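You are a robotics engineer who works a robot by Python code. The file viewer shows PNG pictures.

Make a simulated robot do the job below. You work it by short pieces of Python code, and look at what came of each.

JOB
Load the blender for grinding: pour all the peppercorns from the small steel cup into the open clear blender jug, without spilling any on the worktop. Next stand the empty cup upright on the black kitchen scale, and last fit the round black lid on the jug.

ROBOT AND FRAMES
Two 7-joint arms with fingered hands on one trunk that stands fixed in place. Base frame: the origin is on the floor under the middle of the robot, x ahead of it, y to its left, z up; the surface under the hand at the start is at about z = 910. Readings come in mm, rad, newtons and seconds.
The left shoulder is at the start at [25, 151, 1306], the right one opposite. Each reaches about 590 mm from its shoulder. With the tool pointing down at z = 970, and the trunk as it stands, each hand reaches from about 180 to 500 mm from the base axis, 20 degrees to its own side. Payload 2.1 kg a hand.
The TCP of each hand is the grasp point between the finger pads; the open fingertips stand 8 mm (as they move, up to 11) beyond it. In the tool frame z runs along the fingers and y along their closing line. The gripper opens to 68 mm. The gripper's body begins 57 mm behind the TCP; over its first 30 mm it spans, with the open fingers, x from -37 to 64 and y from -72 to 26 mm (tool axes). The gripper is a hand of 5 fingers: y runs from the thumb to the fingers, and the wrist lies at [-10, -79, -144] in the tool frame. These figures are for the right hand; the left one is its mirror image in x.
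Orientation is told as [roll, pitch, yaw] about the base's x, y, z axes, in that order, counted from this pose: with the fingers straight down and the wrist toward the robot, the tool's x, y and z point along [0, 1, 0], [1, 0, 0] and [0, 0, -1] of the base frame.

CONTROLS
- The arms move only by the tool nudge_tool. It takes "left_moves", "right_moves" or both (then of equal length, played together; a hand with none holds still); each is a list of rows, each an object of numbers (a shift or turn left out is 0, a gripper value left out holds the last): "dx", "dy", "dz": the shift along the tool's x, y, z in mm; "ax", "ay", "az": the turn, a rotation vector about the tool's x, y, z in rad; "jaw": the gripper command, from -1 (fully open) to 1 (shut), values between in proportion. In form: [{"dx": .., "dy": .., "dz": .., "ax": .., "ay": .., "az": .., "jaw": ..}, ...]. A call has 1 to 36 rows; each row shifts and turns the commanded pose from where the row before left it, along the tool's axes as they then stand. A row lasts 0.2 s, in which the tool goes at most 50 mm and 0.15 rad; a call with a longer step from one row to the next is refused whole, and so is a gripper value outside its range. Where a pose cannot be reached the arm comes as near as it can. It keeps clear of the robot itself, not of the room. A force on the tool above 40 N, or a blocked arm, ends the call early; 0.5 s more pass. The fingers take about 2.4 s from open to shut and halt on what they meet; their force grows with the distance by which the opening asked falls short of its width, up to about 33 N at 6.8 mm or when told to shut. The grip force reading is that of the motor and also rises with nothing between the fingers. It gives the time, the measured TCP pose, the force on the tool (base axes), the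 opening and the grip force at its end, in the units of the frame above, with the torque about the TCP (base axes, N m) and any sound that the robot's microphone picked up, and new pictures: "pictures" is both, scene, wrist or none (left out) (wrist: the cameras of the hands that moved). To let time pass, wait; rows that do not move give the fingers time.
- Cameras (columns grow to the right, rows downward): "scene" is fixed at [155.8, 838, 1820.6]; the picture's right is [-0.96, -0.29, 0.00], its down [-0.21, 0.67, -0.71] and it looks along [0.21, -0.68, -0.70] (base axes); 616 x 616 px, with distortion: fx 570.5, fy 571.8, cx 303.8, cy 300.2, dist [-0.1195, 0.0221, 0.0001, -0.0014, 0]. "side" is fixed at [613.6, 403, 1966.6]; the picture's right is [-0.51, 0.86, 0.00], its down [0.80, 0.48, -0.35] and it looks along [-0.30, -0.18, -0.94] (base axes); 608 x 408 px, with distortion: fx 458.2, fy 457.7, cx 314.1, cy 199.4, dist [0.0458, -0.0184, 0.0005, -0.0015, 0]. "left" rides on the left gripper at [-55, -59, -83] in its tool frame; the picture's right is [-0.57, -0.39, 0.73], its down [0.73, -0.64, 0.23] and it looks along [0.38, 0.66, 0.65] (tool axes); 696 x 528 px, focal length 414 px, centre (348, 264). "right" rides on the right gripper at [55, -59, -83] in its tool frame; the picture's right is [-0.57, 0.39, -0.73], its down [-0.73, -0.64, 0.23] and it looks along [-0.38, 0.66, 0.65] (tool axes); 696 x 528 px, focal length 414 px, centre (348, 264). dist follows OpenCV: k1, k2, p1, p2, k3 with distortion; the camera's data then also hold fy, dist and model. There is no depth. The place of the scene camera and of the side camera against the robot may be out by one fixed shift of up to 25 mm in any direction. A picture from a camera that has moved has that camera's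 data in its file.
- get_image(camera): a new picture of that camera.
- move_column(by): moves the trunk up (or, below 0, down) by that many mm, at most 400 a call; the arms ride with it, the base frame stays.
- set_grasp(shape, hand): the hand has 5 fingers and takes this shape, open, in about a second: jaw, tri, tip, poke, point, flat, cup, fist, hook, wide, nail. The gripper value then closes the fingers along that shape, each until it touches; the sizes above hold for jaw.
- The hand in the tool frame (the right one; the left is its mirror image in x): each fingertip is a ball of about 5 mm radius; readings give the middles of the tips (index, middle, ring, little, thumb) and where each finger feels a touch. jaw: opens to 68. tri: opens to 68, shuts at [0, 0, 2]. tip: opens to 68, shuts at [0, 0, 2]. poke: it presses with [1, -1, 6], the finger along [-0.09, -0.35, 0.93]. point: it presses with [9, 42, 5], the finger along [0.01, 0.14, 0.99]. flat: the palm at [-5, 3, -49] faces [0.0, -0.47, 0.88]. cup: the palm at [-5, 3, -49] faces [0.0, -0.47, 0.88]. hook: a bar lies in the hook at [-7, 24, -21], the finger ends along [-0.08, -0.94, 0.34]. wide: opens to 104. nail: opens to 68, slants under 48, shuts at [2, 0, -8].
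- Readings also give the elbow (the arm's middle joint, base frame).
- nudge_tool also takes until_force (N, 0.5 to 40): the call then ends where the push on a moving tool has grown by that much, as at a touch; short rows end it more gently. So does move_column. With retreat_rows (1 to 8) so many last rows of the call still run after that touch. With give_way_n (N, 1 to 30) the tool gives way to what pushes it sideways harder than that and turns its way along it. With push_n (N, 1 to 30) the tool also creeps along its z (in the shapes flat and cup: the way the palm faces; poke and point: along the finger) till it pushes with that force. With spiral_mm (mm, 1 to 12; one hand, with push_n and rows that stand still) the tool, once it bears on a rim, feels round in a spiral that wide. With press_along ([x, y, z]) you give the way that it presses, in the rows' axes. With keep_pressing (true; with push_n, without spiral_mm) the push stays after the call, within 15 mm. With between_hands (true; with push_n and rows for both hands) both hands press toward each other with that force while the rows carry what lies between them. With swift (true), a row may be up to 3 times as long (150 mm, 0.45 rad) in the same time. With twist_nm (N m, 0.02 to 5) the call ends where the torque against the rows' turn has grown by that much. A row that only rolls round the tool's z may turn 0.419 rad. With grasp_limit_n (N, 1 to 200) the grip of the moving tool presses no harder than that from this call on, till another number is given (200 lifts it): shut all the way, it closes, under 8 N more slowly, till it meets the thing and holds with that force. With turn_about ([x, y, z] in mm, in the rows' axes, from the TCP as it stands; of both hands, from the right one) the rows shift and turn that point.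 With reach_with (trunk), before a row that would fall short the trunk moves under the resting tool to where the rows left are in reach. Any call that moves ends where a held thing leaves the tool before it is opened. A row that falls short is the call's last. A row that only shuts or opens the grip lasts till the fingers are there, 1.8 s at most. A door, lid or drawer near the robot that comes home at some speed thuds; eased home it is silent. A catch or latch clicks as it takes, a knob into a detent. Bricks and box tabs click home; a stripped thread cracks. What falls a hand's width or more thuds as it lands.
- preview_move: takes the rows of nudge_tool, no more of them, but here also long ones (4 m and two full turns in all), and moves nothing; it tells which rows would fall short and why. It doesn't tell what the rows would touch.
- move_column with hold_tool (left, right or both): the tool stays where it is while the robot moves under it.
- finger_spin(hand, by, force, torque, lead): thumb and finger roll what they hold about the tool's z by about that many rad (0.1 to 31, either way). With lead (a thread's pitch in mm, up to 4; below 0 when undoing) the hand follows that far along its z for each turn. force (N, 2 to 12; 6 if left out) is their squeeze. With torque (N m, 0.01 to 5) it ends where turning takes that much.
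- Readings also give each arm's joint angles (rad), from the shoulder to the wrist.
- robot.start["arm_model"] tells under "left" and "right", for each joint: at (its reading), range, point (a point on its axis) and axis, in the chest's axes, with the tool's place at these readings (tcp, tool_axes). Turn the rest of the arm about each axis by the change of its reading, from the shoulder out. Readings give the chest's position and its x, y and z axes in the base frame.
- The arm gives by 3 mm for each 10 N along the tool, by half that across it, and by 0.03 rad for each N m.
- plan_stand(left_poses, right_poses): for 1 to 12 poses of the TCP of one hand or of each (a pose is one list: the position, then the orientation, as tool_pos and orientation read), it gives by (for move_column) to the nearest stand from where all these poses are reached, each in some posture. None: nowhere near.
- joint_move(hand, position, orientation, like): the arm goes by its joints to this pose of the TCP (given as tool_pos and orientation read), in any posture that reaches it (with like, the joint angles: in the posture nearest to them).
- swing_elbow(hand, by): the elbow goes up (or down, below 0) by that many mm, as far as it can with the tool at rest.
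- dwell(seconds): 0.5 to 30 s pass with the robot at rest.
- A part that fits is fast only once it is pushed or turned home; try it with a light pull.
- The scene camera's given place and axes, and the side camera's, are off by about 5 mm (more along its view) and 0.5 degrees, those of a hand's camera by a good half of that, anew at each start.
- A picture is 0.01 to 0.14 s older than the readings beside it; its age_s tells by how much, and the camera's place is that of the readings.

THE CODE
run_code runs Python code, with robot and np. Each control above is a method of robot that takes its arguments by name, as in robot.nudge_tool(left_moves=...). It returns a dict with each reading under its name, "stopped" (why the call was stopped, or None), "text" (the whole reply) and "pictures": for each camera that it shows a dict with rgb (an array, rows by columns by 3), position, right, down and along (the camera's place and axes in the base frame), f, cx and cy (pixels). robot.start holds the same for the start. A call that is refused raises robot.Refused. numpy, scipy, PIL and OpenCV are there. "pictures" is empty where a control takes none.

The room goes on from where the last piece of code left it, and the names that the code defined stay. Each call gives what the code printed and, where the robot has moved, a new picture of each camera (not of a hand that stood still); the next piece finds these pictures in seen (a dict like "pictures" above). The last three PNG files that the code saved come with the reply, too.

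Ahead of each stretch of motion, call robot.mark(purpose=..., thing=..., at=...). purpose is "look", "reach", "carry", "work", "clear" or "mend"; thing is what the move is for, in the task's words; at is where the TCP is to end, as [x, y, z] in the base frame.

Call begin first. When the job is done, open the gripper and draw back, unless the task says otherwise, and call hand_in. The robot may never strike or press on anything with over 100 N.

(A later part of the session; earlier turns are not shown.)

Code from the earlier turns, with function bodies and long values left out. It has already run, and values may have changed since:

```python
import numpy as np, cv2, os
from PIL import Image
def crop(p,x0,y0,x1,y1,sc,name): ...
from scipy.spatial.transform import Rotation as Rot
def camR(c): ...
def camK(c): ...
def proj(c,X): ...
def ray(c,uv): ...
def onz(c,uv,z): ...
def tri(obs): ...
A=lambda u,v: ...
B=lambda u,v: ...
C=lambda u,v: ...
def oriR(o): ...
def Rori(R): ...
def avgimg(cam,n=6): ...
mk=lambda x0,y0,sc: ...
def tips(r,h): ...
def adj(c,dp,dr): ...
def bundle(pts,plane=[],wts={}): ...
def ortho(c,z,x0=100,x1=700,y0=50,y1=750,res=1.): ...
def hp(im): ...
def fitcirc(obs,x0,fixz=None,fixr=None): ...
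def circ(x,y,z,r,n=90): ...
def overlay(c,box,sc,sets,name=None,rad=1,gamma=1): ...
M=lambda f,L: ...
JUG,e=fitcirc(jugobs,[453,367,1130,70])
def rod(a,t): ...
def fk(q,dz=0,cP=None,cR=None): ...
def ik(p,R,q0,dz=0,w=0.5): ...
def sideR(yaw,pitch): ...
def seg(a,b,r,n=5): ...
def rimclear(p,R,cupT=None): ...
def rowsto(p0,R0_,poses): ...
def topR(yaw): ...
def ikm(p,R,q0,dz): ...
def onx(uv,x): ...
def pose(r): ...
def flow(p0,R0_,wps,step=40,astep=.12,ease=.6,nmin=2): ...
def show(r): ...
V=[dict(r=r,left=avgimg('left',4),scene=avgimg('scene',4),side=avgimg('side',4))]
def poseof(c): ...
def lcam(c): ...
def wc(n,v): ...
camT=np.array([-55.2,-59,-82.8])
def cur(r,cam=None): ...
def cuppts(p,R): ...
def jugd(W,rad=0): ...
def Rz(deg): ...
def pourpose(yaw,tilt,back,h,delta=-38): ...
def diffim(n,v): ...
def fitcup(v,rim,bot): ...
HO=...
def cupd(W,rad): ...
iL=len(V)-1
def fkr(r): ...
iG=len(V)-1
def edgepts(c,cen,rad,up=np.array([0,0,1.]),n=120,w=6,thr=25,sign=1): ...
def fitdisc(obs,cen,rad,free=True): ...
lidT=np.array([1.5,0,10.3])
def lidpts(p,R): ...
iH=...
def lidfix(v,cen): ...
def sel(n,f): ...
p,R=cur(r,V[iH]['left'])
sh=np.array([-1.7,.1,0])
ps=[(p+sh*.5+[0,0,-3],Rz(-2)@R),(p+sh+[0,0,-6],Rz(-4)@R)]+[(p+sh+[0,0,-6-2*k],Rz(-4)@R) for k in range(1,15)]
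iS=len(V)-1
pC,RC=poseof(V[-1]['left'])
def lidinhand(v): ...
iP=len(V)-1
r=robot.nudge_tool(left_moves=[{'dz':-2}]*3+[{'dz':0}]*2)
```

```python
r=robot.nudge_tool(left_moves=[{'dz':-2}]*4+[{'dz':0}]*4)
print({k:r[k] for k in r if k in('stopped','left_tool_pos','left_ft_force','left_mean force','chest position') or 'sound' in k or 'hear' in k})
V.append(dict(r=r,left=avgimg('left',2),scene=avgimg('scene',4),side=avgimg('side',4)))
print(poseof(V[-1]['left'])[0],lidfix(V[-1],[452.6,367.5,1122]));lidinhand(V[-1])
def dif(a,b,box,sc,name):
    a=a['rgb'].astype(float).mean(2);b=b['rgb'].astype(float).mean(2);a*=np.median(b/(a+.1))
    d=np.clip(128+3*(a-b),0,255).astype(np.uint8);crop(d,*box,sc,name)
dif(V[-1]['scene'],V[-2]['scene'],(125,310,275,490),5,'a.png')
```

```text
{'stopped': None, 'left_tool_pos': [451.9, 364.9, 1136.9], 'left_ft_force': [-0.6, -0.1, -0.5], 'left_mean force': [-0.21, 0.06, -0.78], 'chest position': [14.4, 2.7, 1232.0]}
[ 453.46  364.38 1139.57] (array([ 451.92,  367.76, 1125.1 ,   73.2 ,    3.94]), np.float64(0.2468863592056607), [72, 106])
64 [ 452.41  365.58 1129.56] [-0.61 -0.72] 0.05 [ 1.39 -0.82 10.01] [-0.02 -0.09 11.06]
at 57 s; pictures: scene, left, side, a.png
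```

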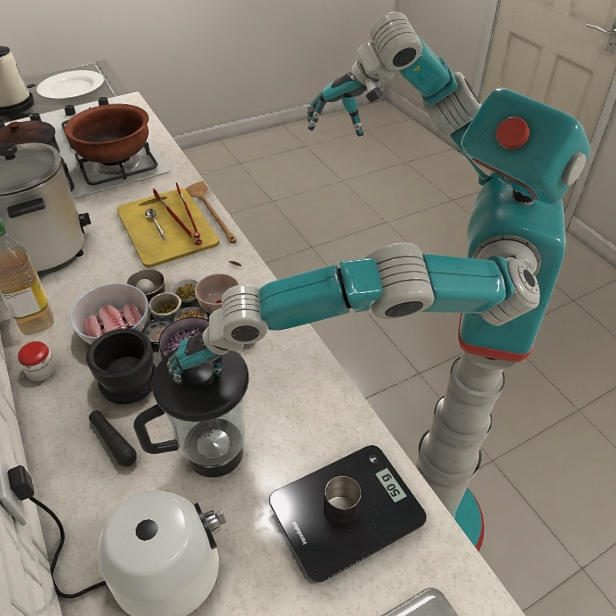

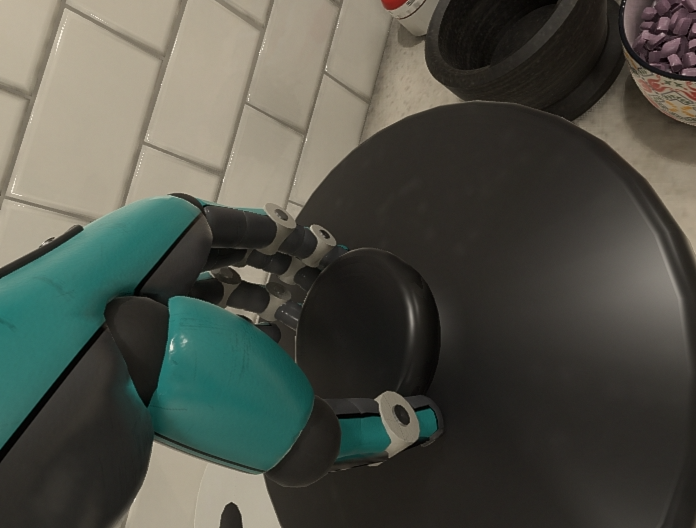

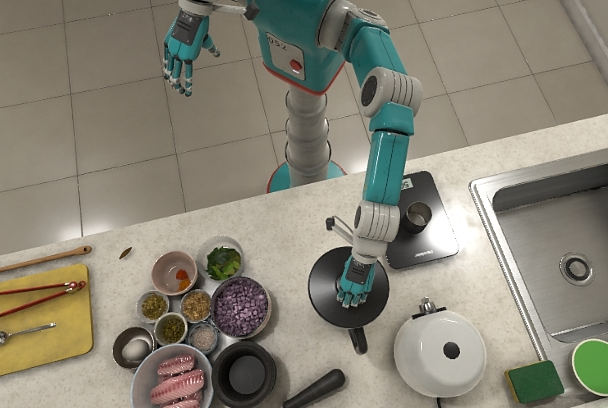

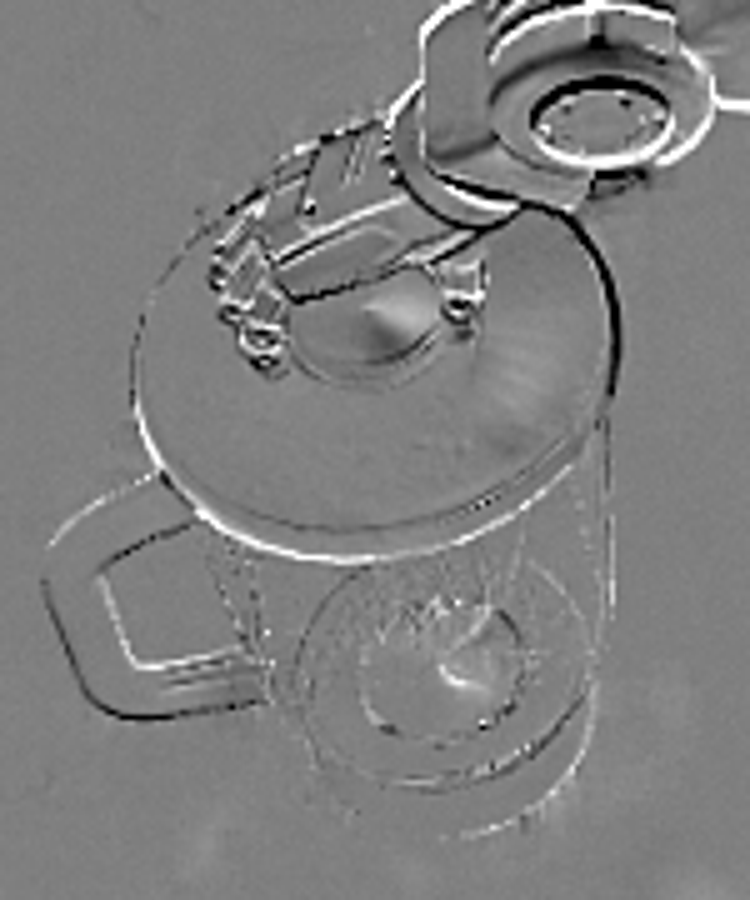

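```python
iU=len(V)-1
ims=[]
for i in [iS,iP,iP+1,iU]:
    a_=V[i]['scene']['rgb'].astype(float).mean(2);b_=V[iH]['scene']['rgb'].astype(float).mean(2);a_*=np.median(b_/(a_+.1))
    ims.append(cv2.resize(np.clip(128+3*(a_-b_),0,255).astype(np.uint8)[385:485,125:265],None,fx=4.5,fy=4.5,interpolation=cv2.INTER_CUBIC))
Image.fromarray(np.vstack([np.hstack(ims[:2]),np.hstack(ims[2:])])).save('a.png')
def shift(a,b,box):
    x0,y0,x1,y1=box;g=lambda c:cv2.cvtColor(c['rgb'],cv2.COLOR_RGB2GRAY).astype(np.float32)
    W=np.array([[1,0,x0],[0,1,y0]],np.float32)
    cc,W=cv2.findTransformECC(g(a)[y0:y1,x0:x1].copy(),g(b),W,cv2.MOTION_TRANSLATION,(3,60,1e-5),None,1);return W[:,2]-[x0,y0]
for i in [iG,iS,iP,iP+1,iU]:
    print(i,'handle',shift(V[iH]['scene'],V[i]['scene'],(130,418,172,458)),shift(V[iH]['side'],V[i]['side'],(344,334,375,360)),'foot',shift(V[iH]['scene'],V[i]['scene'],(186,460,246,482)))
```

```text
9 handle [-0.01  0.03] [-0.01  0.09] foot [0.08 0.06]
11 handle [-0.03 -0.02] [-0.01  0.05] foot [ 0.06 -0.09]
12 handle [ 0.13 -0.09] [-0.07 -0.12] foot [ 0.18 -0.14]
13 handle [ 0.06 -0.01] [ 0.01 -0.06] foot [ 0.09 -0.23]
14 handle [0.02 0.31] [0.35 0.12] foot [-0.23 -0.34]
at 57 s; pictures: a.png
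```

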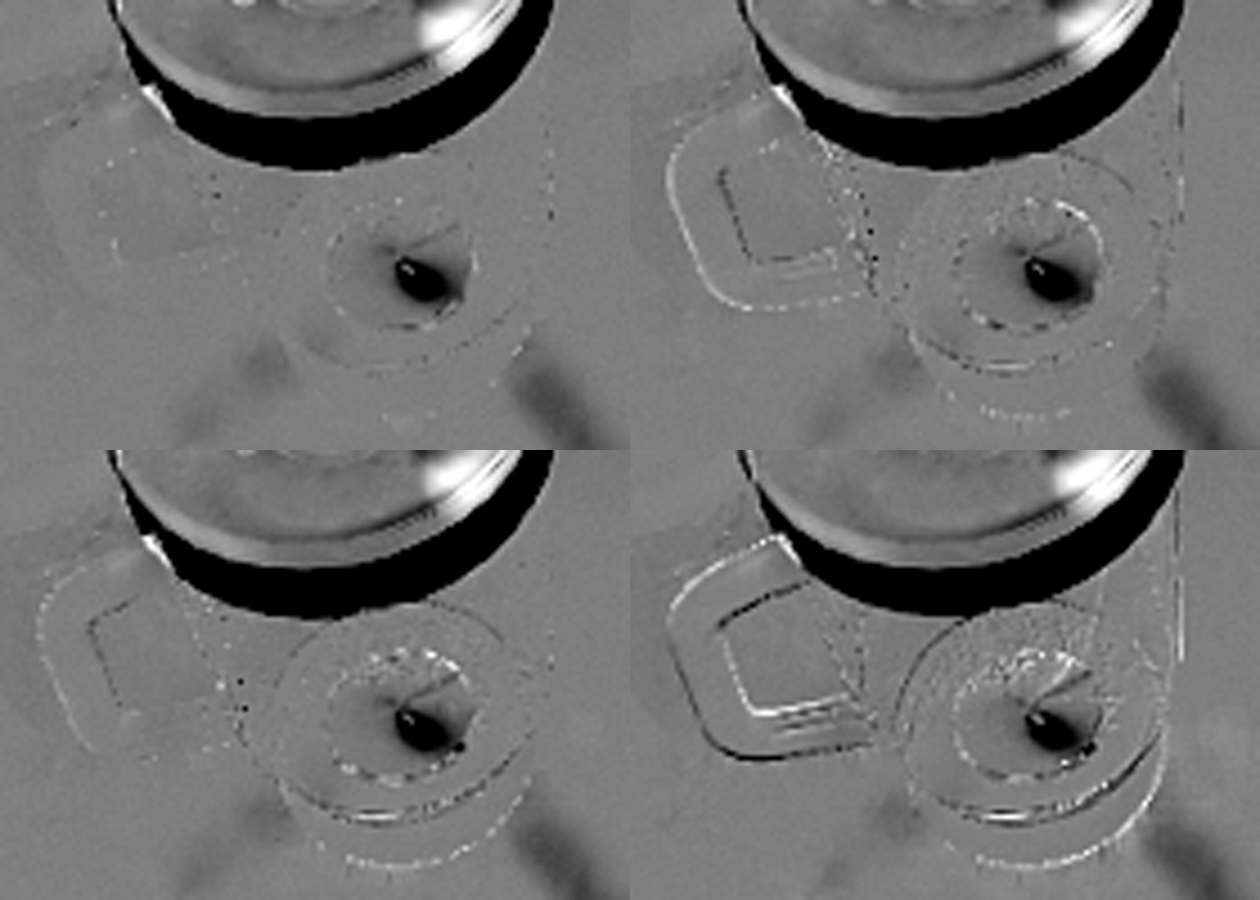

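```python
p,R=cur(r,V[iU]['left'])
robot.mark(purpose='work',thing='press the round black lid home on the jug again',at=[454,365,1134])
sh=np.array([1.0,-.2,0]);Rn=rod([1,0,0],np.radians(.5))@R
up=[(p+sh*f+[0,0,z],Rot.from_matrix([R,Rn]).mean([1-f+1e-9,f]).as_matrix()) for f,z in [(.3,3),(.7,9),(1,16),(1,20),(1,21)]]
pv=robot.preview_move(left_moves=rowsto(p,R,up+[(p+sh+[0,0,-20],Rn)]))['text'];print(pv)
assert pv.startswith('every')
r=robot.nudge_tool(left_moves=rowsto(p,R,up));print(r['left_tool_pos'],r['left_ft_force'],r['stopped'])
V.append(dict(r=r,left=avgimg('left',1),scene=avgimg('scene',3),side=avgimg('side',3)))
lh=lidfix(V[-1],[453,367.5,1146])[0];print(lh);lidinhand(V[-1])
sh=np.r_[np.array([453.0,367.4])-lh[:2],0];assert np.linalg.norm(sh)<3
p,R=cur(r,V[-1]['left'])
zs=np.cumsum([3,4,4,4,3,2,2,2,2,2,2])
r=robot.nudge_tool(left_moves=rowsto(p,R,[(p+sh-[0,0,z],R) for z in zs]),until_force=4);print(r['left_tool_pos'],r['left_ft_force'],r['stopped'],[k for k in r if 'sound' in k])
if r['left_tool_pos'][2]<1139:
    r=robot.nudge_tool(left_moves=[{'dz':0}]*10,push_n=30);show(r)
V.append(dict(r=r,left=avgimg('left',2),scene=avgimg('scene',4),side=avgimg('side',4)));iP2=len(V)-1
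print(lidfix(V[-1],[453,367.5,1122]));lidinhand(V[-1])
```

```text
every row is in reach
left fingertips at the last pose, as now bent (base frame): [[480.0, 366.0, 1115.0], [478.0, 377.0, 1116.0], [472.0, 388.0, 1118.0], [469.0, 396.0, 1126.0], [427.0, 359.0, 1116.0]]
[452.0, 363.7, 1159.4] [0.0, 0.3, -1.2] None
[ 452.47  367.42 1146.44   73.15    4.16]
59 [ 451.7   366.16 1149.62] [-0.58 -0.39] 0.08 [ 2.18 -1.25  9.82] [ 0.39  0.16 11.06]
[453.0, 363.6, 1135.6] [0.5, -0.8, -0.3] stopped in row 10 (left hand): the force on the tool changed by as much as was asked; the commanded pose now lies on the row's line, as far along as the tool got []
stopped None
time_s 63.7
left_tool_pos [451.5, 361.7, 1135.4]
left_orientation [0.009, -0.013, 0.198]
left_ft_force [2.1, 4.0, 28.2]
left_mean force [1.91, 3.09, 25.31]
left_wrist_torque [-0.04, 0.1, 0.07]
left_opening 36.7
left_grip_force 22.0
left_shape wide
left_fingertips [[-3.2, 27.8, 2.9], [7.8, 29.4, 1.7], [18.5, 24.2, 0.0], [28.2, 23.7, -8.5], [1.3, -25.7, 1.9]]
left_touch [[-5.8, 28.7, 4.0], [7.2, 26.7, 3.8], [17.5, 22.1, -0.5], None, [0.6, -26.3, 3.5]]
left_joint angles [-0.888, 2.524, 0.044, 0.899, -0.255, 0.609, 2.88]
left_elbow [186.3, 275.7, 1318.8]
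left joints allow a turn about the tool's z of [0.349, 0.0]
trunk travel left (down, up) [-471.0, 433.0]
chest position [10.7, 0.3, 1231.9]
chest axes [[0.9992, 0.0, -0.0408], [0.0, 1.0, 0.0], [0.0408, 0.0, 0.9992]]
(array([ 452.45,  365.94, 1122.05,   73.15,    3.72]), np.float64(0.2593975639936019), [69, 107])
65 [ 452.14  364.46 1124.69] [ 0.18 -0.93] 0.07 [ 2.31 -0.33  9.65] [ 0.41 -0.71 11.3 ]
at 64 s; pictures: scene, left, side
```

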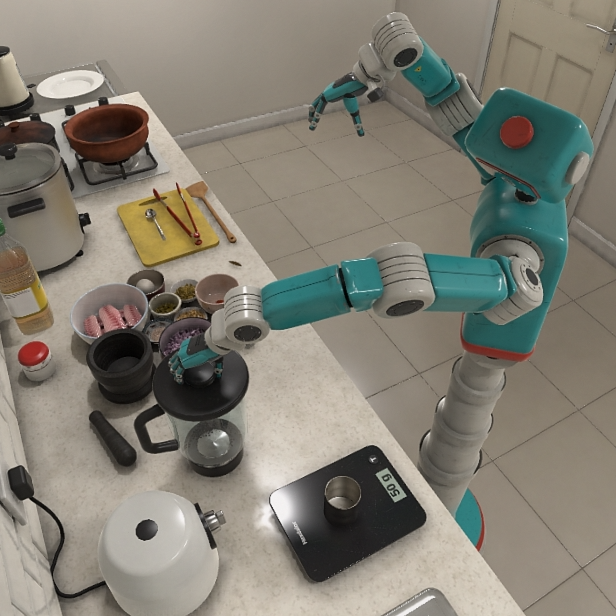

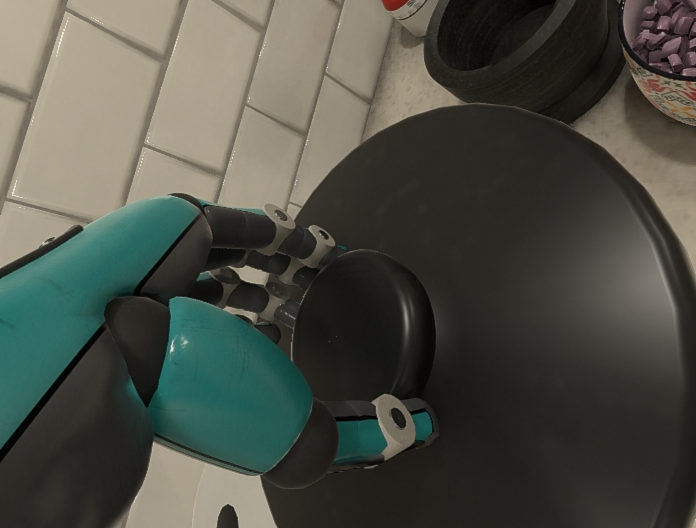

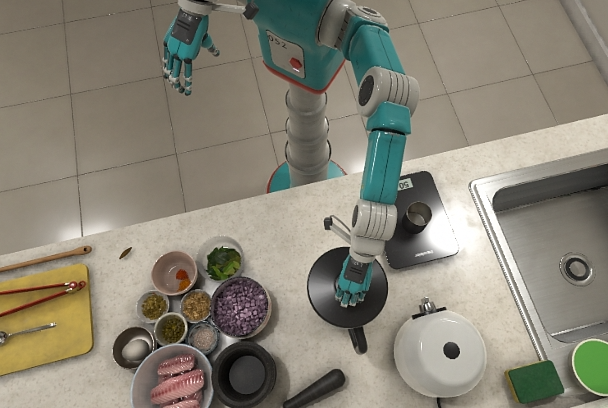

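```python
def jugshift(v): print('handle',shift(V[iH]['scene'],v['scene'],(130,418,172,458)),shift(V[iH]['side'],v['side'],(344,334,375,360)),'foot',shift(V[iH]['scene'],v['scene'],(186,460,246,482)))
jugshift(V[iP2])
def stepup(d,n):
    global r
    r=robot.nudge_tool(left_moves=[{'dz':-d/n}]*n+[{'dz':0}]*3)
    V.append(dict(r=r,left=avgimg('left',1),scene=avgimg('scene',3),side=avgimg('side',3)))
    l=lidfix(V[-1],[452.6,367,1122])[0]
    print(round(d,2),r['left_tool_pos'],r['left_ft_force'],r['left_mean force'],l[:3],[r[k] for k in r if 'sound' in k]);jugshift(V[-1])
    return r['left_mean force'][2],l[2]
robot.mark(purpose='work',thing='check the lid on the jug with a light pull',at=[453,364,1136])
F,z=stepup(11.5,5)
```

```text
handle [0.22 0.06] [ 0.11 -0.17] foot [ 0.   -0.47]
11.5 [451.4, 363.2, 1135.3] [0.4, 0.2, 2.3] [0.27, -0.81, 2.65] [ 451.94  366.47 1122.08] []
handle [0.36 0.22] [ 0.29 -0.26] foot [ 0.17 -0.37]
at 66 s; pictures: scene, side
```

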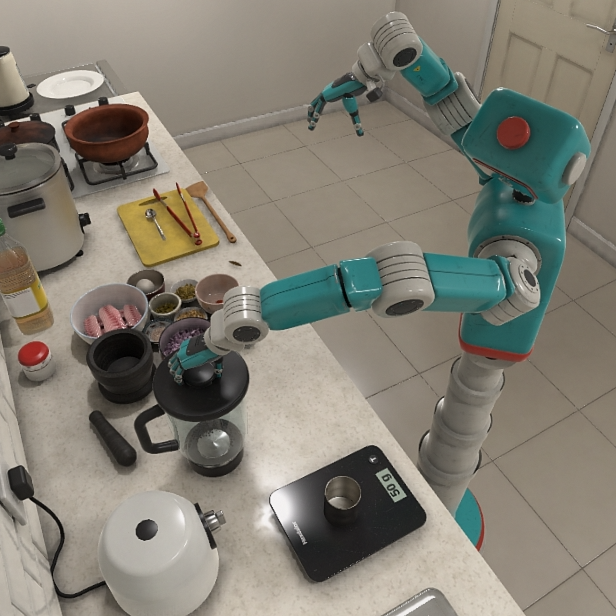

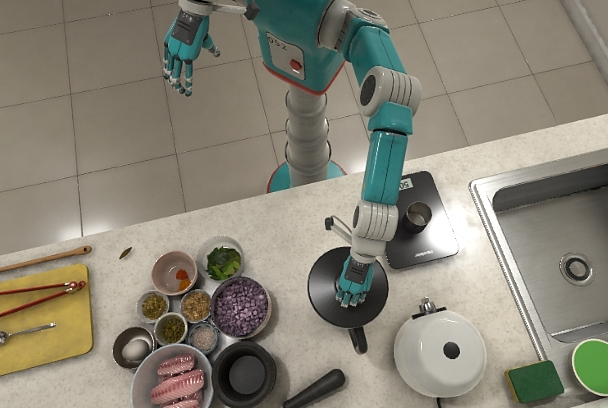

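```python
F,z=stepup(2.0,2)
if F>-1.6 and z<1122.8: F,z=stepup(.7,1)
lidinhand(V[-1])
```

```text
2.0 [451.3, 363.4, 1135.4] [0.2, 0.7, -0.2] [-0.2, 0.03, 0.01] [ 451.75  366.73 1122.25] []
handle [0.44 0.34] [ 0.37 -0.4 ] foot [ 0.24 -0.39]
0.7 [451.3, 363.3, 1135.4] [-0.7, -0.6, -0.1] [-0.25, 0.04, 0.39] [ 451.76  366.71 1122.23] []
handle [0.46 0.32] [ 0.37 -0.38] foot [ 0.25 -0.38]
65 [ 451.9   364.45 1125.28] [ 0.07 -0.85] 0.07 [ 1.59 -0.4  10.2 ] [ 0.28 -0.21 11.02]
at 68 s; pictures: scene, side
```

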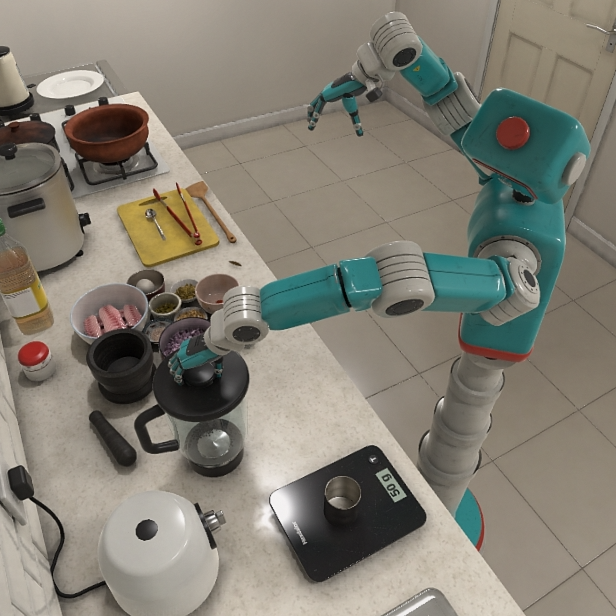

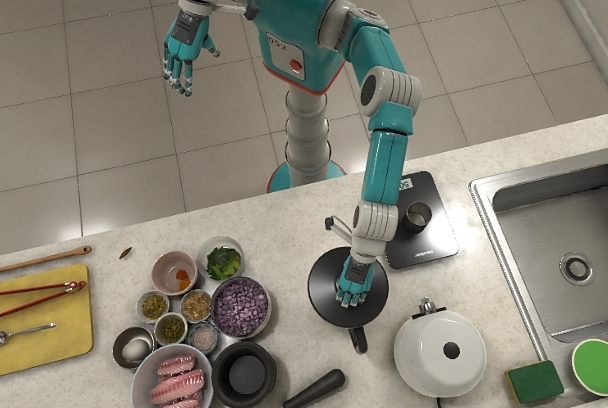

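```python
for k in range(2):
    F,z=stepup(1.3,1)
    if F<-1.6 or z>1122.8: break
lidinhand(V[-1])
```

```text
1.3 [451.7, 364.5, 1136.3] [-0.4, -0.4, -0.6] [-0.26, 0.22, -0.89] [ 451.7   366.87 1124.18] []
handle [0.46 0.33] [ 0.37 -0.41] foot [ 0.26 -0.35]
65 [ 452.24  365.56 1127.16] [ 0.2  -0.55] 0.07 [ 1.54 -0.31 10.27] [ 0.47 -0.16 10.96]
at 68 s; pictures: scene, side
```

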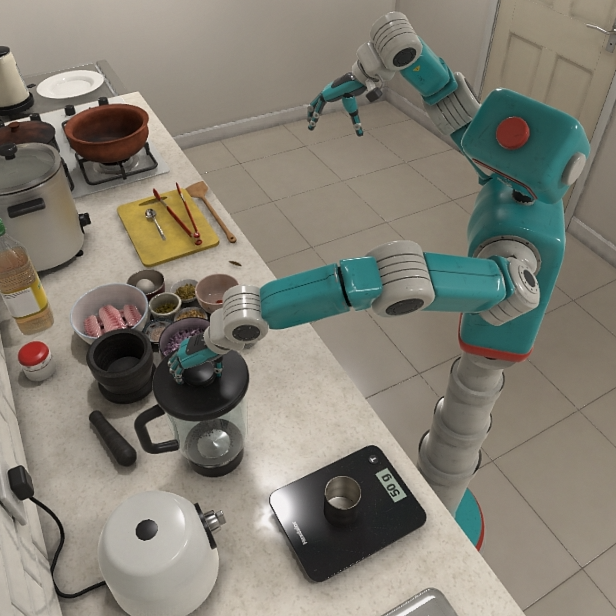

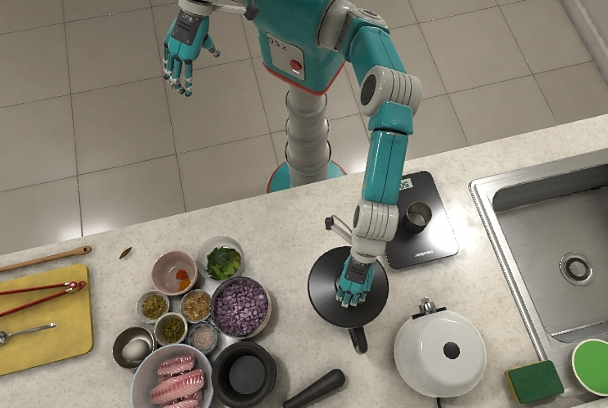

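```python
p,R=cur(r,V[-1]['left'])
robot.mark(purpose='work',thing='press the round black lid home on the jug',at=[453,365,1135])
sh=np.array([.9,.6,0])
ps=[(p+sh*f+[0,0,z],R) for f,z in [(.3,3),(.7,9),(1,16),(1,20),(1,21),(1,20),(1,16),(1,11),(1,7),(1,4),(1,2),(1,0),(1,-1.5),(1,-3)]]
r=robot.nudge_tool(left_moves=rowsto(p,R,ps[:5]));print(r['left_tool_pos'],r['left_ft_force'],r['stopped'])
r=robot.nudge_tool(left_moves=rowsto(*ps[4],ps[6:]),until_force=6);print(r['left_tool_pos'],r['left_ft_force'],r['stopped'],[r[k] for k in r if 'sound' in k])
if r['left_tool_pos'][2]<1139:
    r=robot.nudge_tool(left_moves=[{'dz':0}]*7,push_n=30);print(r['left_tool_pos'],r['left_ft_force'],r['stopped'],[r[k] for k in r if 'sound' in k])
    d=float(np.clip((36-r['left_ft_force'][2])/2.3,1.5,4.5))
    r=robot.nudge_tool(left_moves=[{'dz':d/2}]*2+[{'dz':0}]*3);show(r)
V.append(dict(r=r,left=avgimg('left',2),scene=avgimg('scene',4),side=avgimg('side',4)))
print(lidfix(V[-1],[452.5,367,1122]));lidinhand(V[-1]);jugshift(V[-1])
```

```text
[453.5, 366.3, 1158.3] [0.0, -0.2, -0.7] None
[453.9, 365.6, 1136.3] [-0.6, 0.0, 0.3] None []
[453.4, 364.0, 1135.0] [2.0, 4.0, 27.2] None []
stopped None
time_s 74.4
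left_tool_pos [452.1, 362.1, 1134.5]
left_orientation [0.011, -0.011, 0.199]
left_ft_force [3.4, 5.3, 36.1]
left_mean force [3.58, 5.71, 36.14]
left_wrist_torque [-0.04, 0.3, 0.08]
left_opening 36.5
left_grip_force 21.5
left_shape wide
left_fingertips [[-4.2, 28.4, 3.4], [7.8, 29.2, 1.8], [19.0, 25.0, 0.2], [28.2, 23.7, -8.5], [1.3, -24.6, 1.2]]
left_touch [[-5.0, 27.9, 4.3], [7.0, 27.9, 4.6], [17.5, 23.6, 0.4], None, [0.2, -26.6, 3.2]]
left_joint angles [-0.892, 2.529, 0.035, 0.894, -0.236, 0.609, 2.869]
left_elbow [189.1, 273.8, 1319.3]
left joints allow a turn about the tool's z of [0.349, 0.0]
trunk travel left (down, up) [-471.0, 433.0]
chest position [9.5, -0.8, 1232.2]
chest axes [[0.9992, 0.0, -0.0403], [0.0, 1.0, 0.0003], [0.0403, -0.0003, 0.9992]]
(array([ 452.98,  366.67, 1122.33,   73.07,    4.26]), np.float64(0.24855530579519325), [72, 105])
65 [ 452.72  365.27 1126.04] [-0.05 -1.13] 0.06 [ 2.89 -0.12  9.31] [ 0.39 -0.73 11.34]
handle [ 0.69 -0.85] [-0.79 -0.88] foot [ 0.56 -0.82]
at 74 s; pictures: scene, side
```

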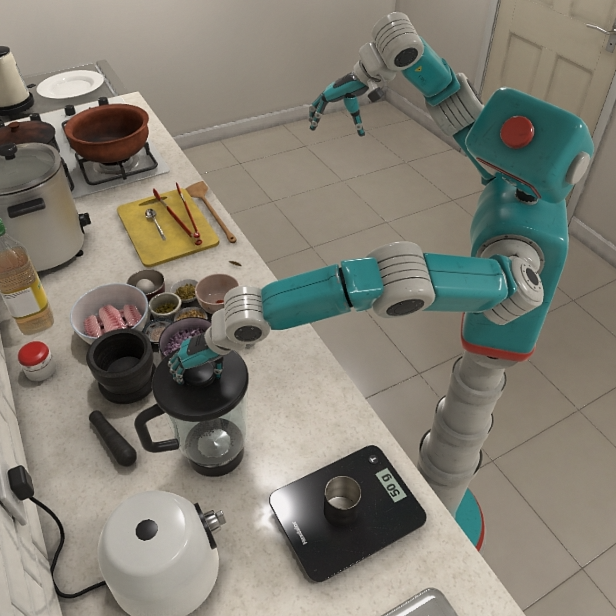

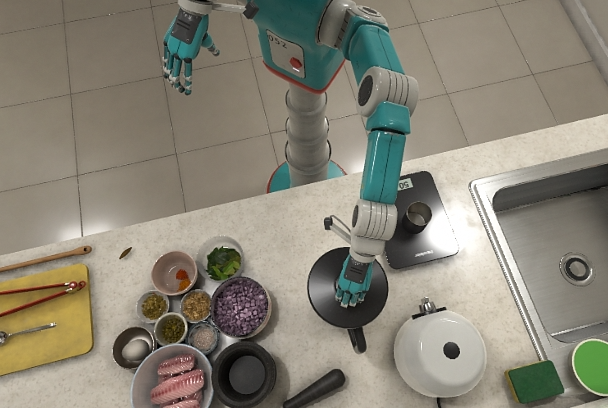

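```python
p,R=cur(r,V[-1]['left'])
def backR(yaw,pit): return Rz(yaw)@rod([0,1,0],-np.radians(pit))@topR(0)
for yaw,pit,pe in [(0,30,[300,290,1070.]),(-5,25,[300,300,1062.])]:
    pe=np.array(pe)
    wp=[(p+[-3,-1,28],R),(np.array([385,335,1172.]),backR(6,pit*.35)),(np.array([318,300,1140.]),backR(yaw+1,pit*.8)),(pe,backR(yaw,pit))]
    away=flow(p,R,wp,step=28,ease=.7)
    dd=[]
    for pp,RR in away:
        W=pp+HO[:,:3]@RR.T;rr=np.linalg.norm(W[:,:2]-JUG[:2],axis=1)
        dd.append(round(min((np.hypot(np.maximum(rr-73,0),np.maximum(W[:,2]-1128,0))-HO[:,3]).min(),(np.hypot(np.maximum(rr-24,0),np.maximum(W[:,2]-1142,0))-HO[:,3]).min())))
    print(dd,pe+backR(yaw,pit)@camT)
    print(robot.preview_move(left_moves=[{'dz':-15}]+rowsto(p,R,away))['text'])
```

```text
[11, 25, 25, 31, 36, 46, 43, 42, 41, 45, 47, 48] [ 207.5   234.8  1112.21]
every row is in reach
left fingertips at the last pose, as now bent (base frame): [[326.0, 290.0, 1081.0], [326.0, 302.0, 1082.0], [321.0, 313.0, 1082.0], [315.0, 322.0, 1088.0], [278.0, 296.0, 1056.0]]
[11, 25, 25, 31, 35, 45, 40, 38, 36, 40, 41, 41] [ 207.06  252.72 1112.11]
every row is in reach
left fingertips at the last pose, as now bent (base frame): [[326.0, 298.0, 1071.0], [327.0, 310.0, 1072.0], [324.0, 321.0, 1072.0], [319.0, 330.0, 1079.0], [278.0, 308.0, 1050.0]]
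at 74 s; pictures: scene, side
```

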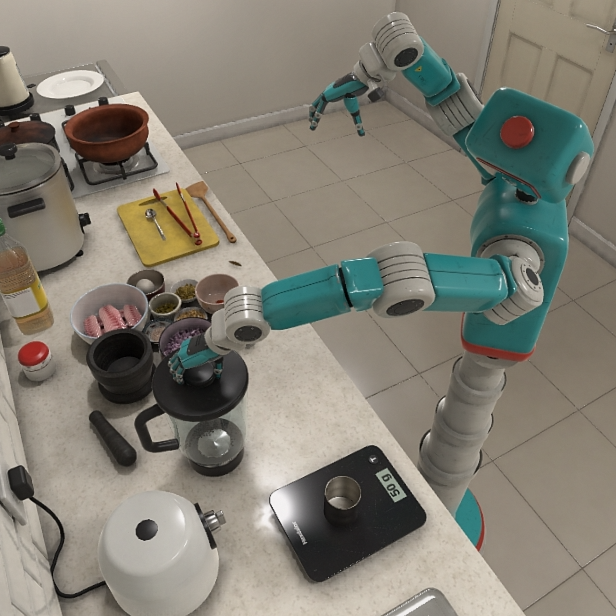

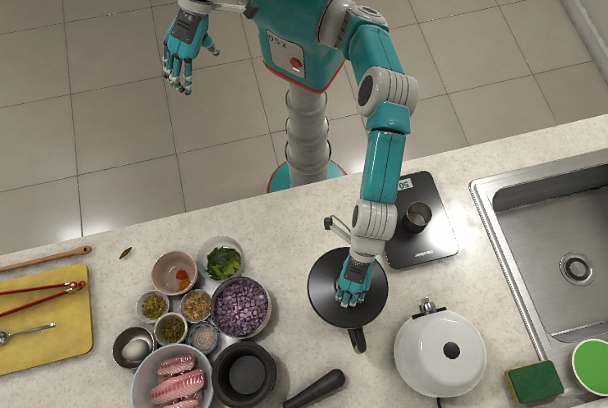

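```python
pC,RC=poseof(V[iL]['left']);sets=[]
opts=[(0,30,[300,290,1070.]),(12,30,[310,270,1070.]),(18,28,[320,262,1068.])]
for yaw,pit,pe in opts:
    S=circ(452,366.5,1117,70);sets.append(pC+((S-pe)@backR(yaw,pit))@RC.T)
overlay(lcam(V[iL]['left']),(0,0,696,528),1.3,sets,'a.png');
```

```text
at 74 s; pictures: a.png
```

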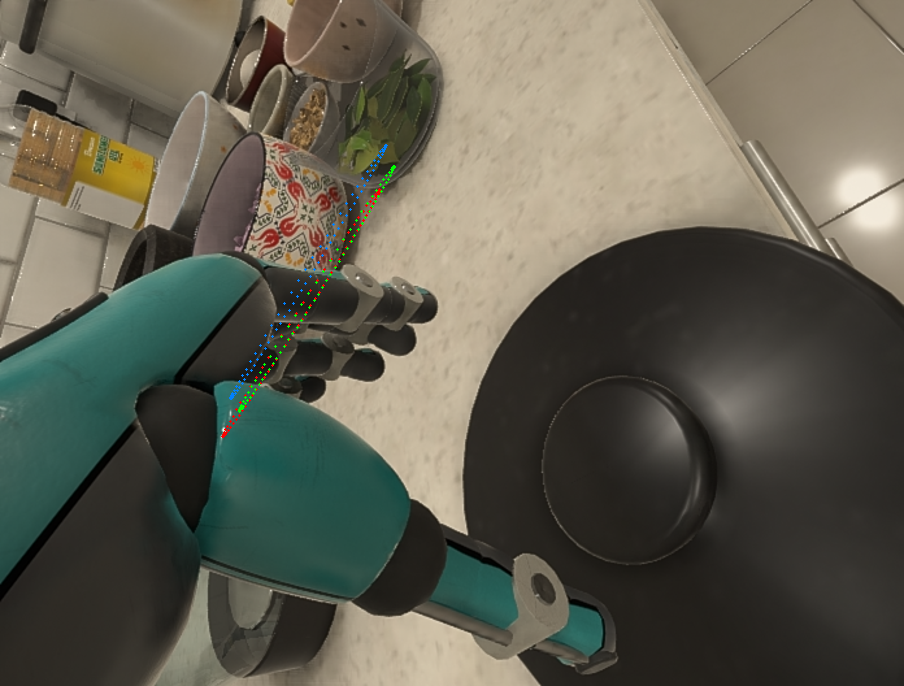

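```python
yaw,pit,pe=6,30,np.array([292,358,1068.])
def mkaway(p,R): return flow(p,R,[(p+[-3,0,28],R),(np.array([380,361,1172.]),backR(8,pit*.35)),(np.array([308,359,1140.]),backR(yaw,pit*.8)),(pe,backR(yaw,pit))],step=28,ease=.7)
away=mkaway(p,R);dd=[]
for pp,RR in away:
    W=pp+HO[:,:3]@RR.T;rr=np.linalg.norm(W[:,:2]-JUG[:2],axis=1)
    dd.append((round((np.hypot(np.maximum(rr-73,0),np.maximum(W[:,2]-1128,0))-HO[:,3]).min()),round(cupd(W,HO[:,3]).min())))
print(dd)
pv=robot.preview_move(left_moves=[{'dz':-15}]+rowsto(p,R,away))['text'];print(pv)
if pv.startswith('every') and min(min(d) for d in dd[1:])>20:
    robot.mark(purpose='clear',thing='round black lid on the jug',at=list(map(float,pe)))
    r=robot.nudge_tool(left_moves=[{'dz':-3.8}]*4+[{'dz':0},{'jaw':-.4}]);print(r['left_tool_pos'],r['left_ft_force'],r['left_opening'],r.get('left_touch'),r['stopped'])
    if r['left_opening']>62:
        p,R=cur(r)
        r=robot.nudge_tool(left_moves=rowsto(p,R,mkaway(p,R)));show(r)
    V.append(dict(r=r,left=avgimg('left',8),scene=avgimg('scene',6),side=avgimg('side',6)))
    print(lidfix(V[-1],[452.5,367,1122]));jugshift(V[-1])
    overlay(V[-1]['left'],(170,0,450,260),4,[],'a.png',gamma=.7)
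```

```text
[(10, 225), (26, 235), (34, 227), (40, 210), (49, 194), (48, 175), (42, 154), (38, 130), (34, 103), (37, 81), (39, 68), (39, 62)]
every row is in reach
left fingertips at the last pose, as now bent (base frame): [[318.0, 361.0, 1080.0], [317.0, 373.0, 1081.0], [311.0, 383.0, 1080.0], [305.0, 392.0, 1086.0], [271.0, 362.0, 1054.0]]
[453.0, 366.4, 1133.6] [-0.2, -0.8, 0.4] 76.7 None None
stopped None
time_s 80.6
left_tool_pos [291.1, 357.3, 1068.5]
left_orientation [-0.003, -0.521, 0.105]
left_ft_force [0.1, -0.8, 0.4]
left_wrist_torque [0.0, -0.02, -0.01]
left_opening 75.7
left_grip_force 0.2
left_shape wide
left_fingertips [[-4.5, 41.3, 0.4], [6.8, 41.1, 1.4], [18.9, 42.0, -1.1], [28.9, 40.8, -14.2], [0.4, -41.1, -0.4]]
left_joint angles [0.654, 1.993, -1.311, 2.157, -0.792, -0.431, 2.498]
left_elbow [-2.9, 358.3, 1289.1]
left joints allow a turn about the tool's z of [0.175, -2.443]
trunk travel left (down, up) [-471.0, 433.0]
chest position [12.8, 2.5, 1231.2]
chest axes [[0.9991, -0.0001, -0.0429], [0.0, 1.0, -0.0025], [0.0429, 0.0025, 0.9991]]
(array([ 455.  ,  368.06, 1122.25,   73.18,    3.77]), np.float64(0.2006524224392905), [73, 108])
handle [ 0.49 -0.56] [-0.5  -0.66] foot [ 0.35 -0.75]
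at 81 s; pictures: scene, left, side, a.png
```

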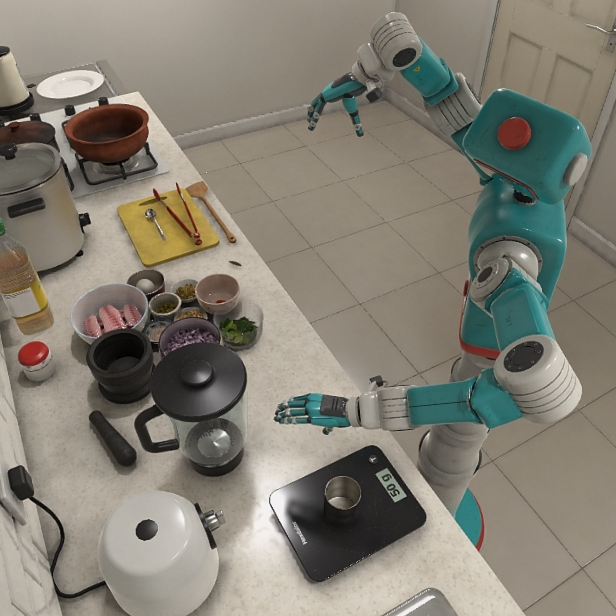

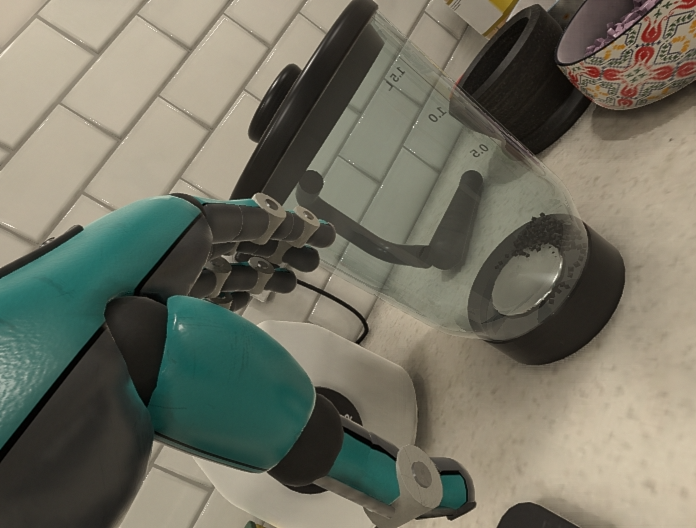

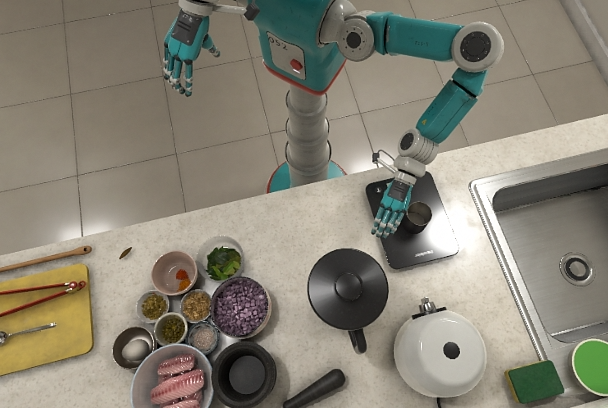

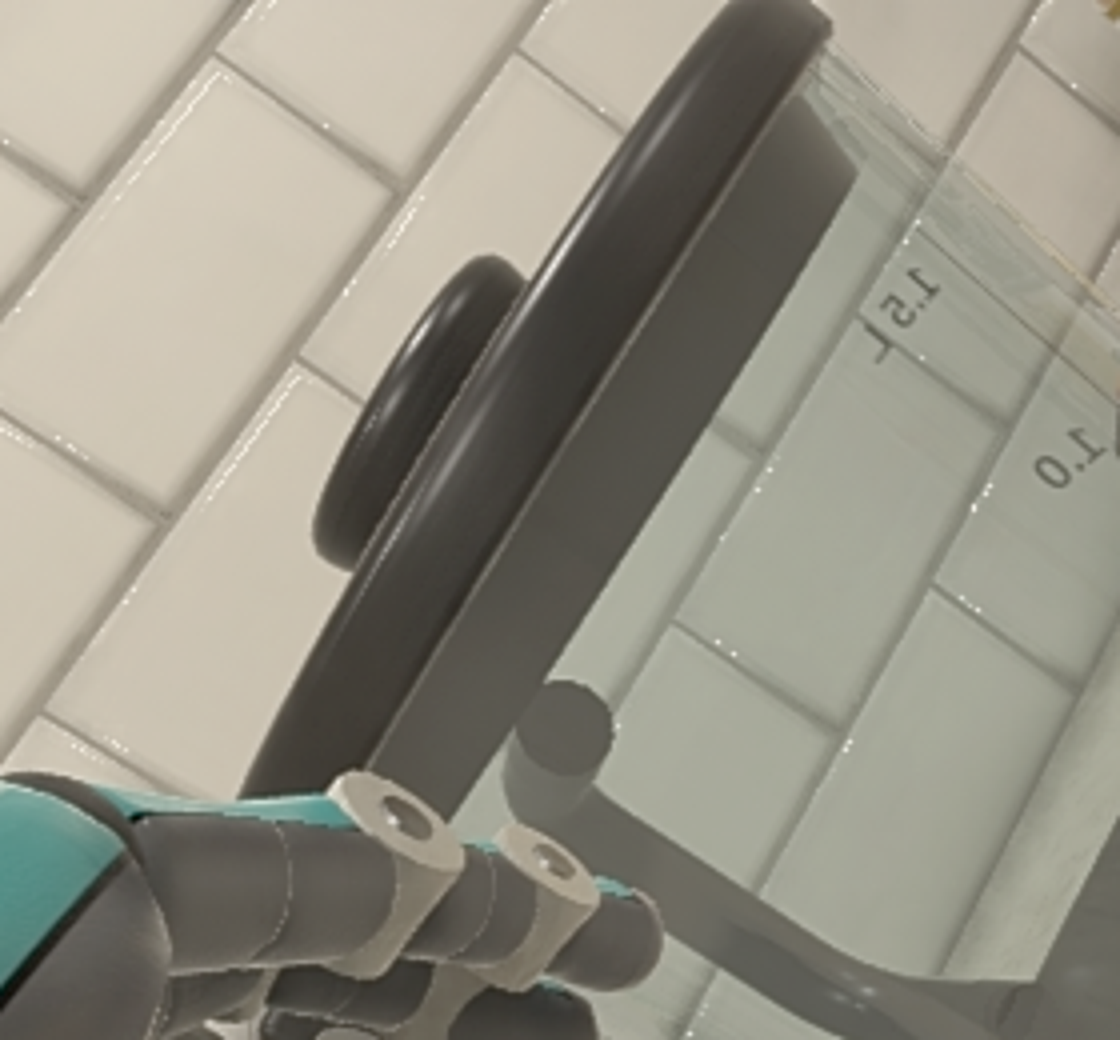

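```python
Image.fromarray(diffim('scene',V[-1])[150:,:480]).resize((1056,1025),Image.BICUBIC).save('a.png')
Image.fromarray(diffim('side',V[-1])[150:,60:560]).resize((1250,645),Image.BICUBIC).save('b.png')
i1=overlay(V[-1]['left'],(440,180,696,400),3,[],gamma=.7);i2=overlay(V[-1]['scene'],(310,440,420,550),6,[],gamma=.7)
Image.fromarray(np.hstack([i1,i2])).save('c.png')
```

```text
at 81 s; pictures: a.png, b.png, c.png
```

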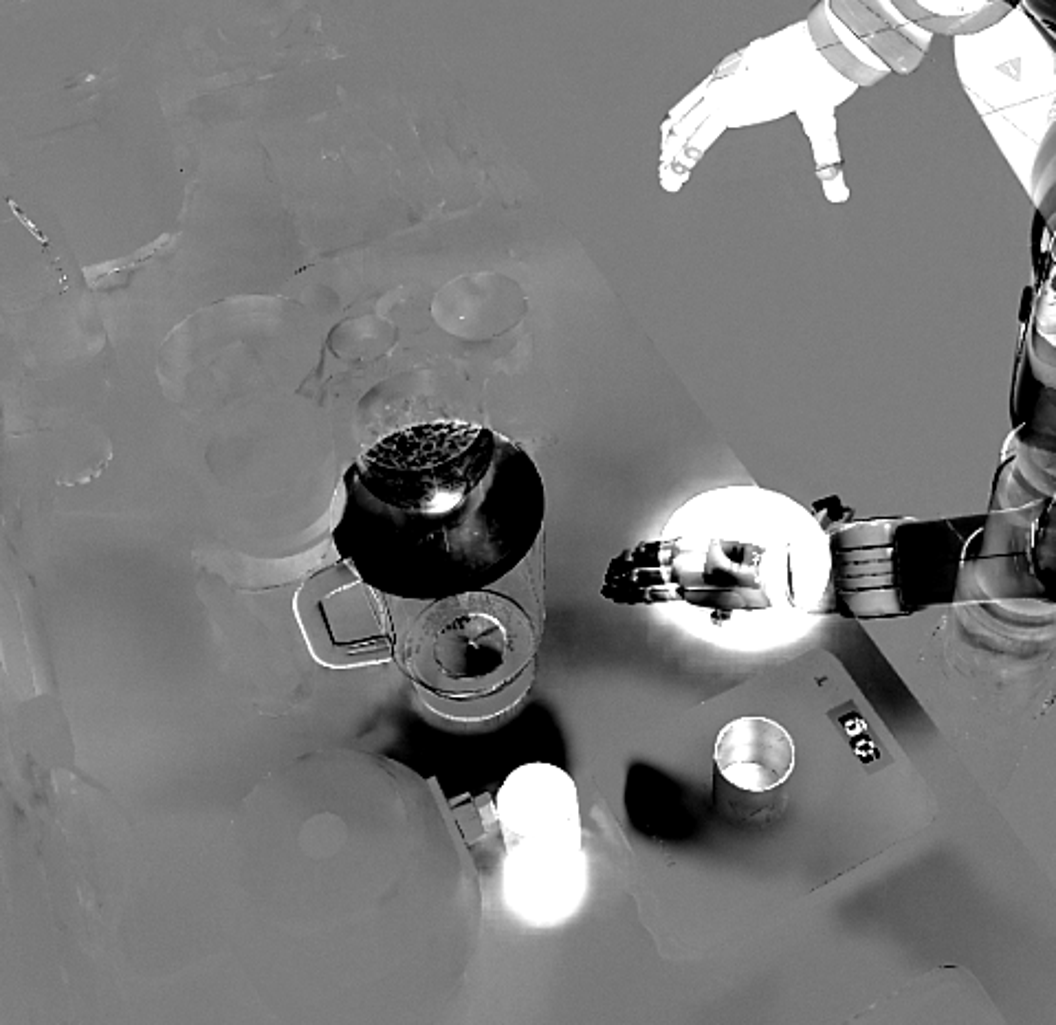

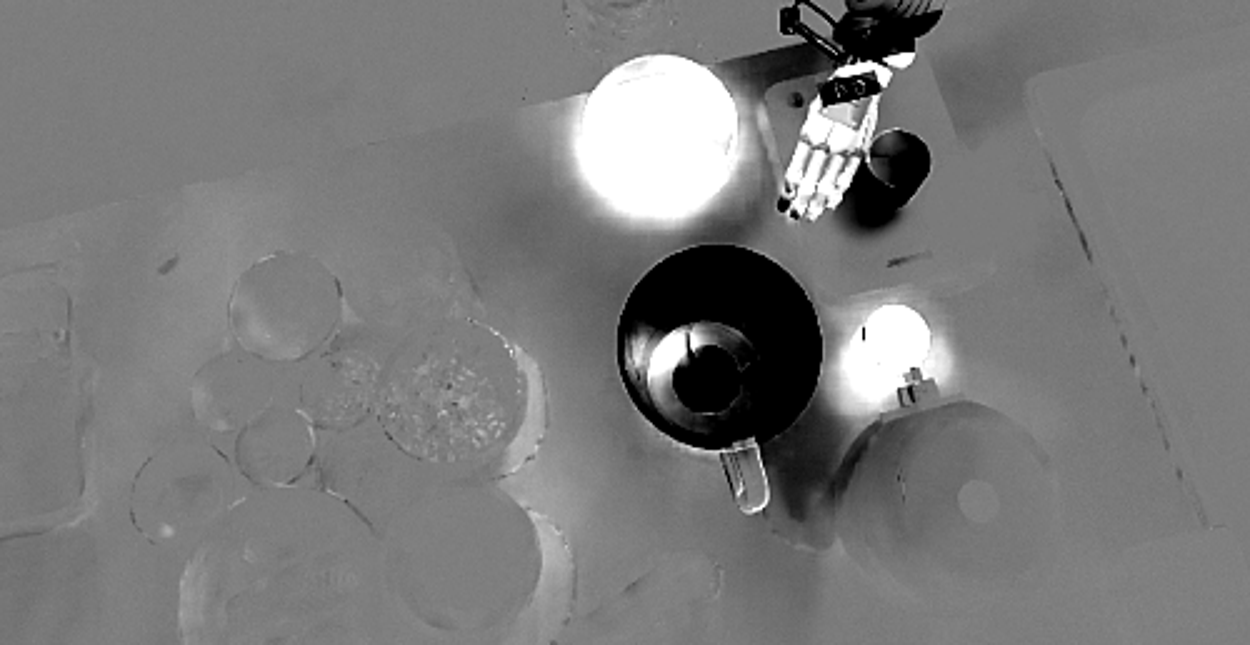

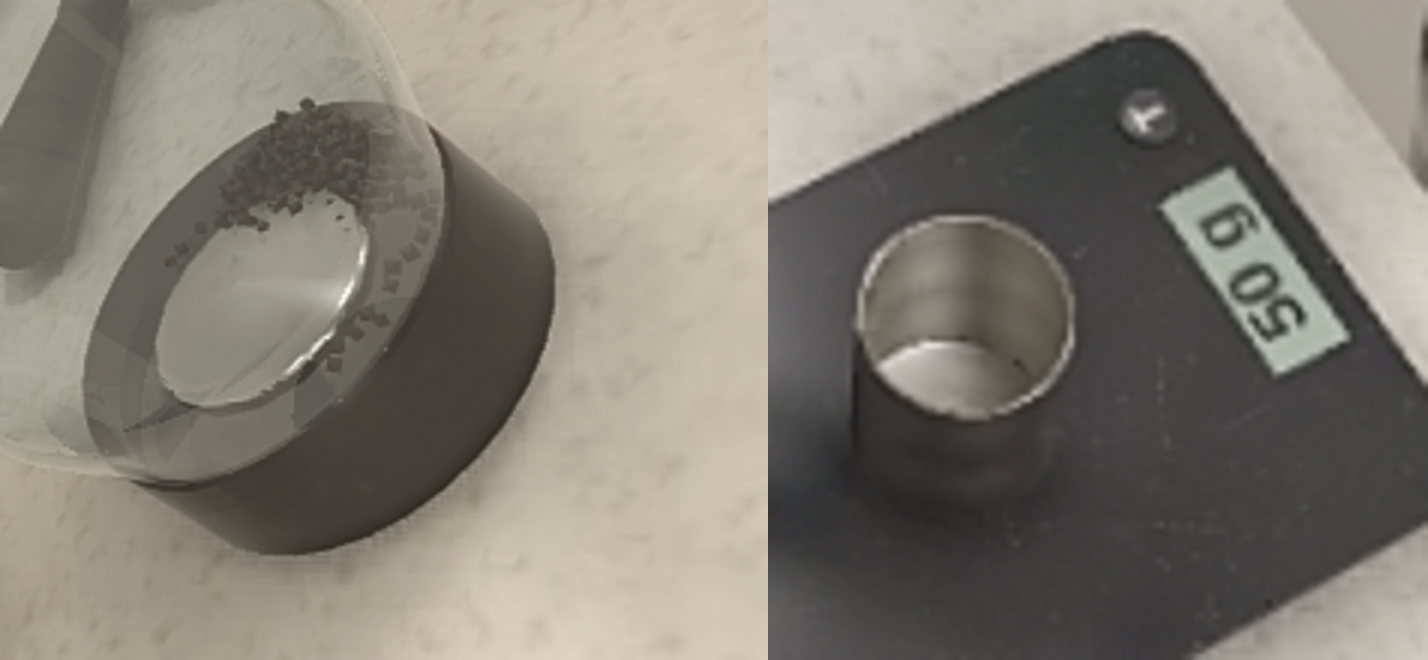

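Request:
hand_in()

```text
Handed in.
```

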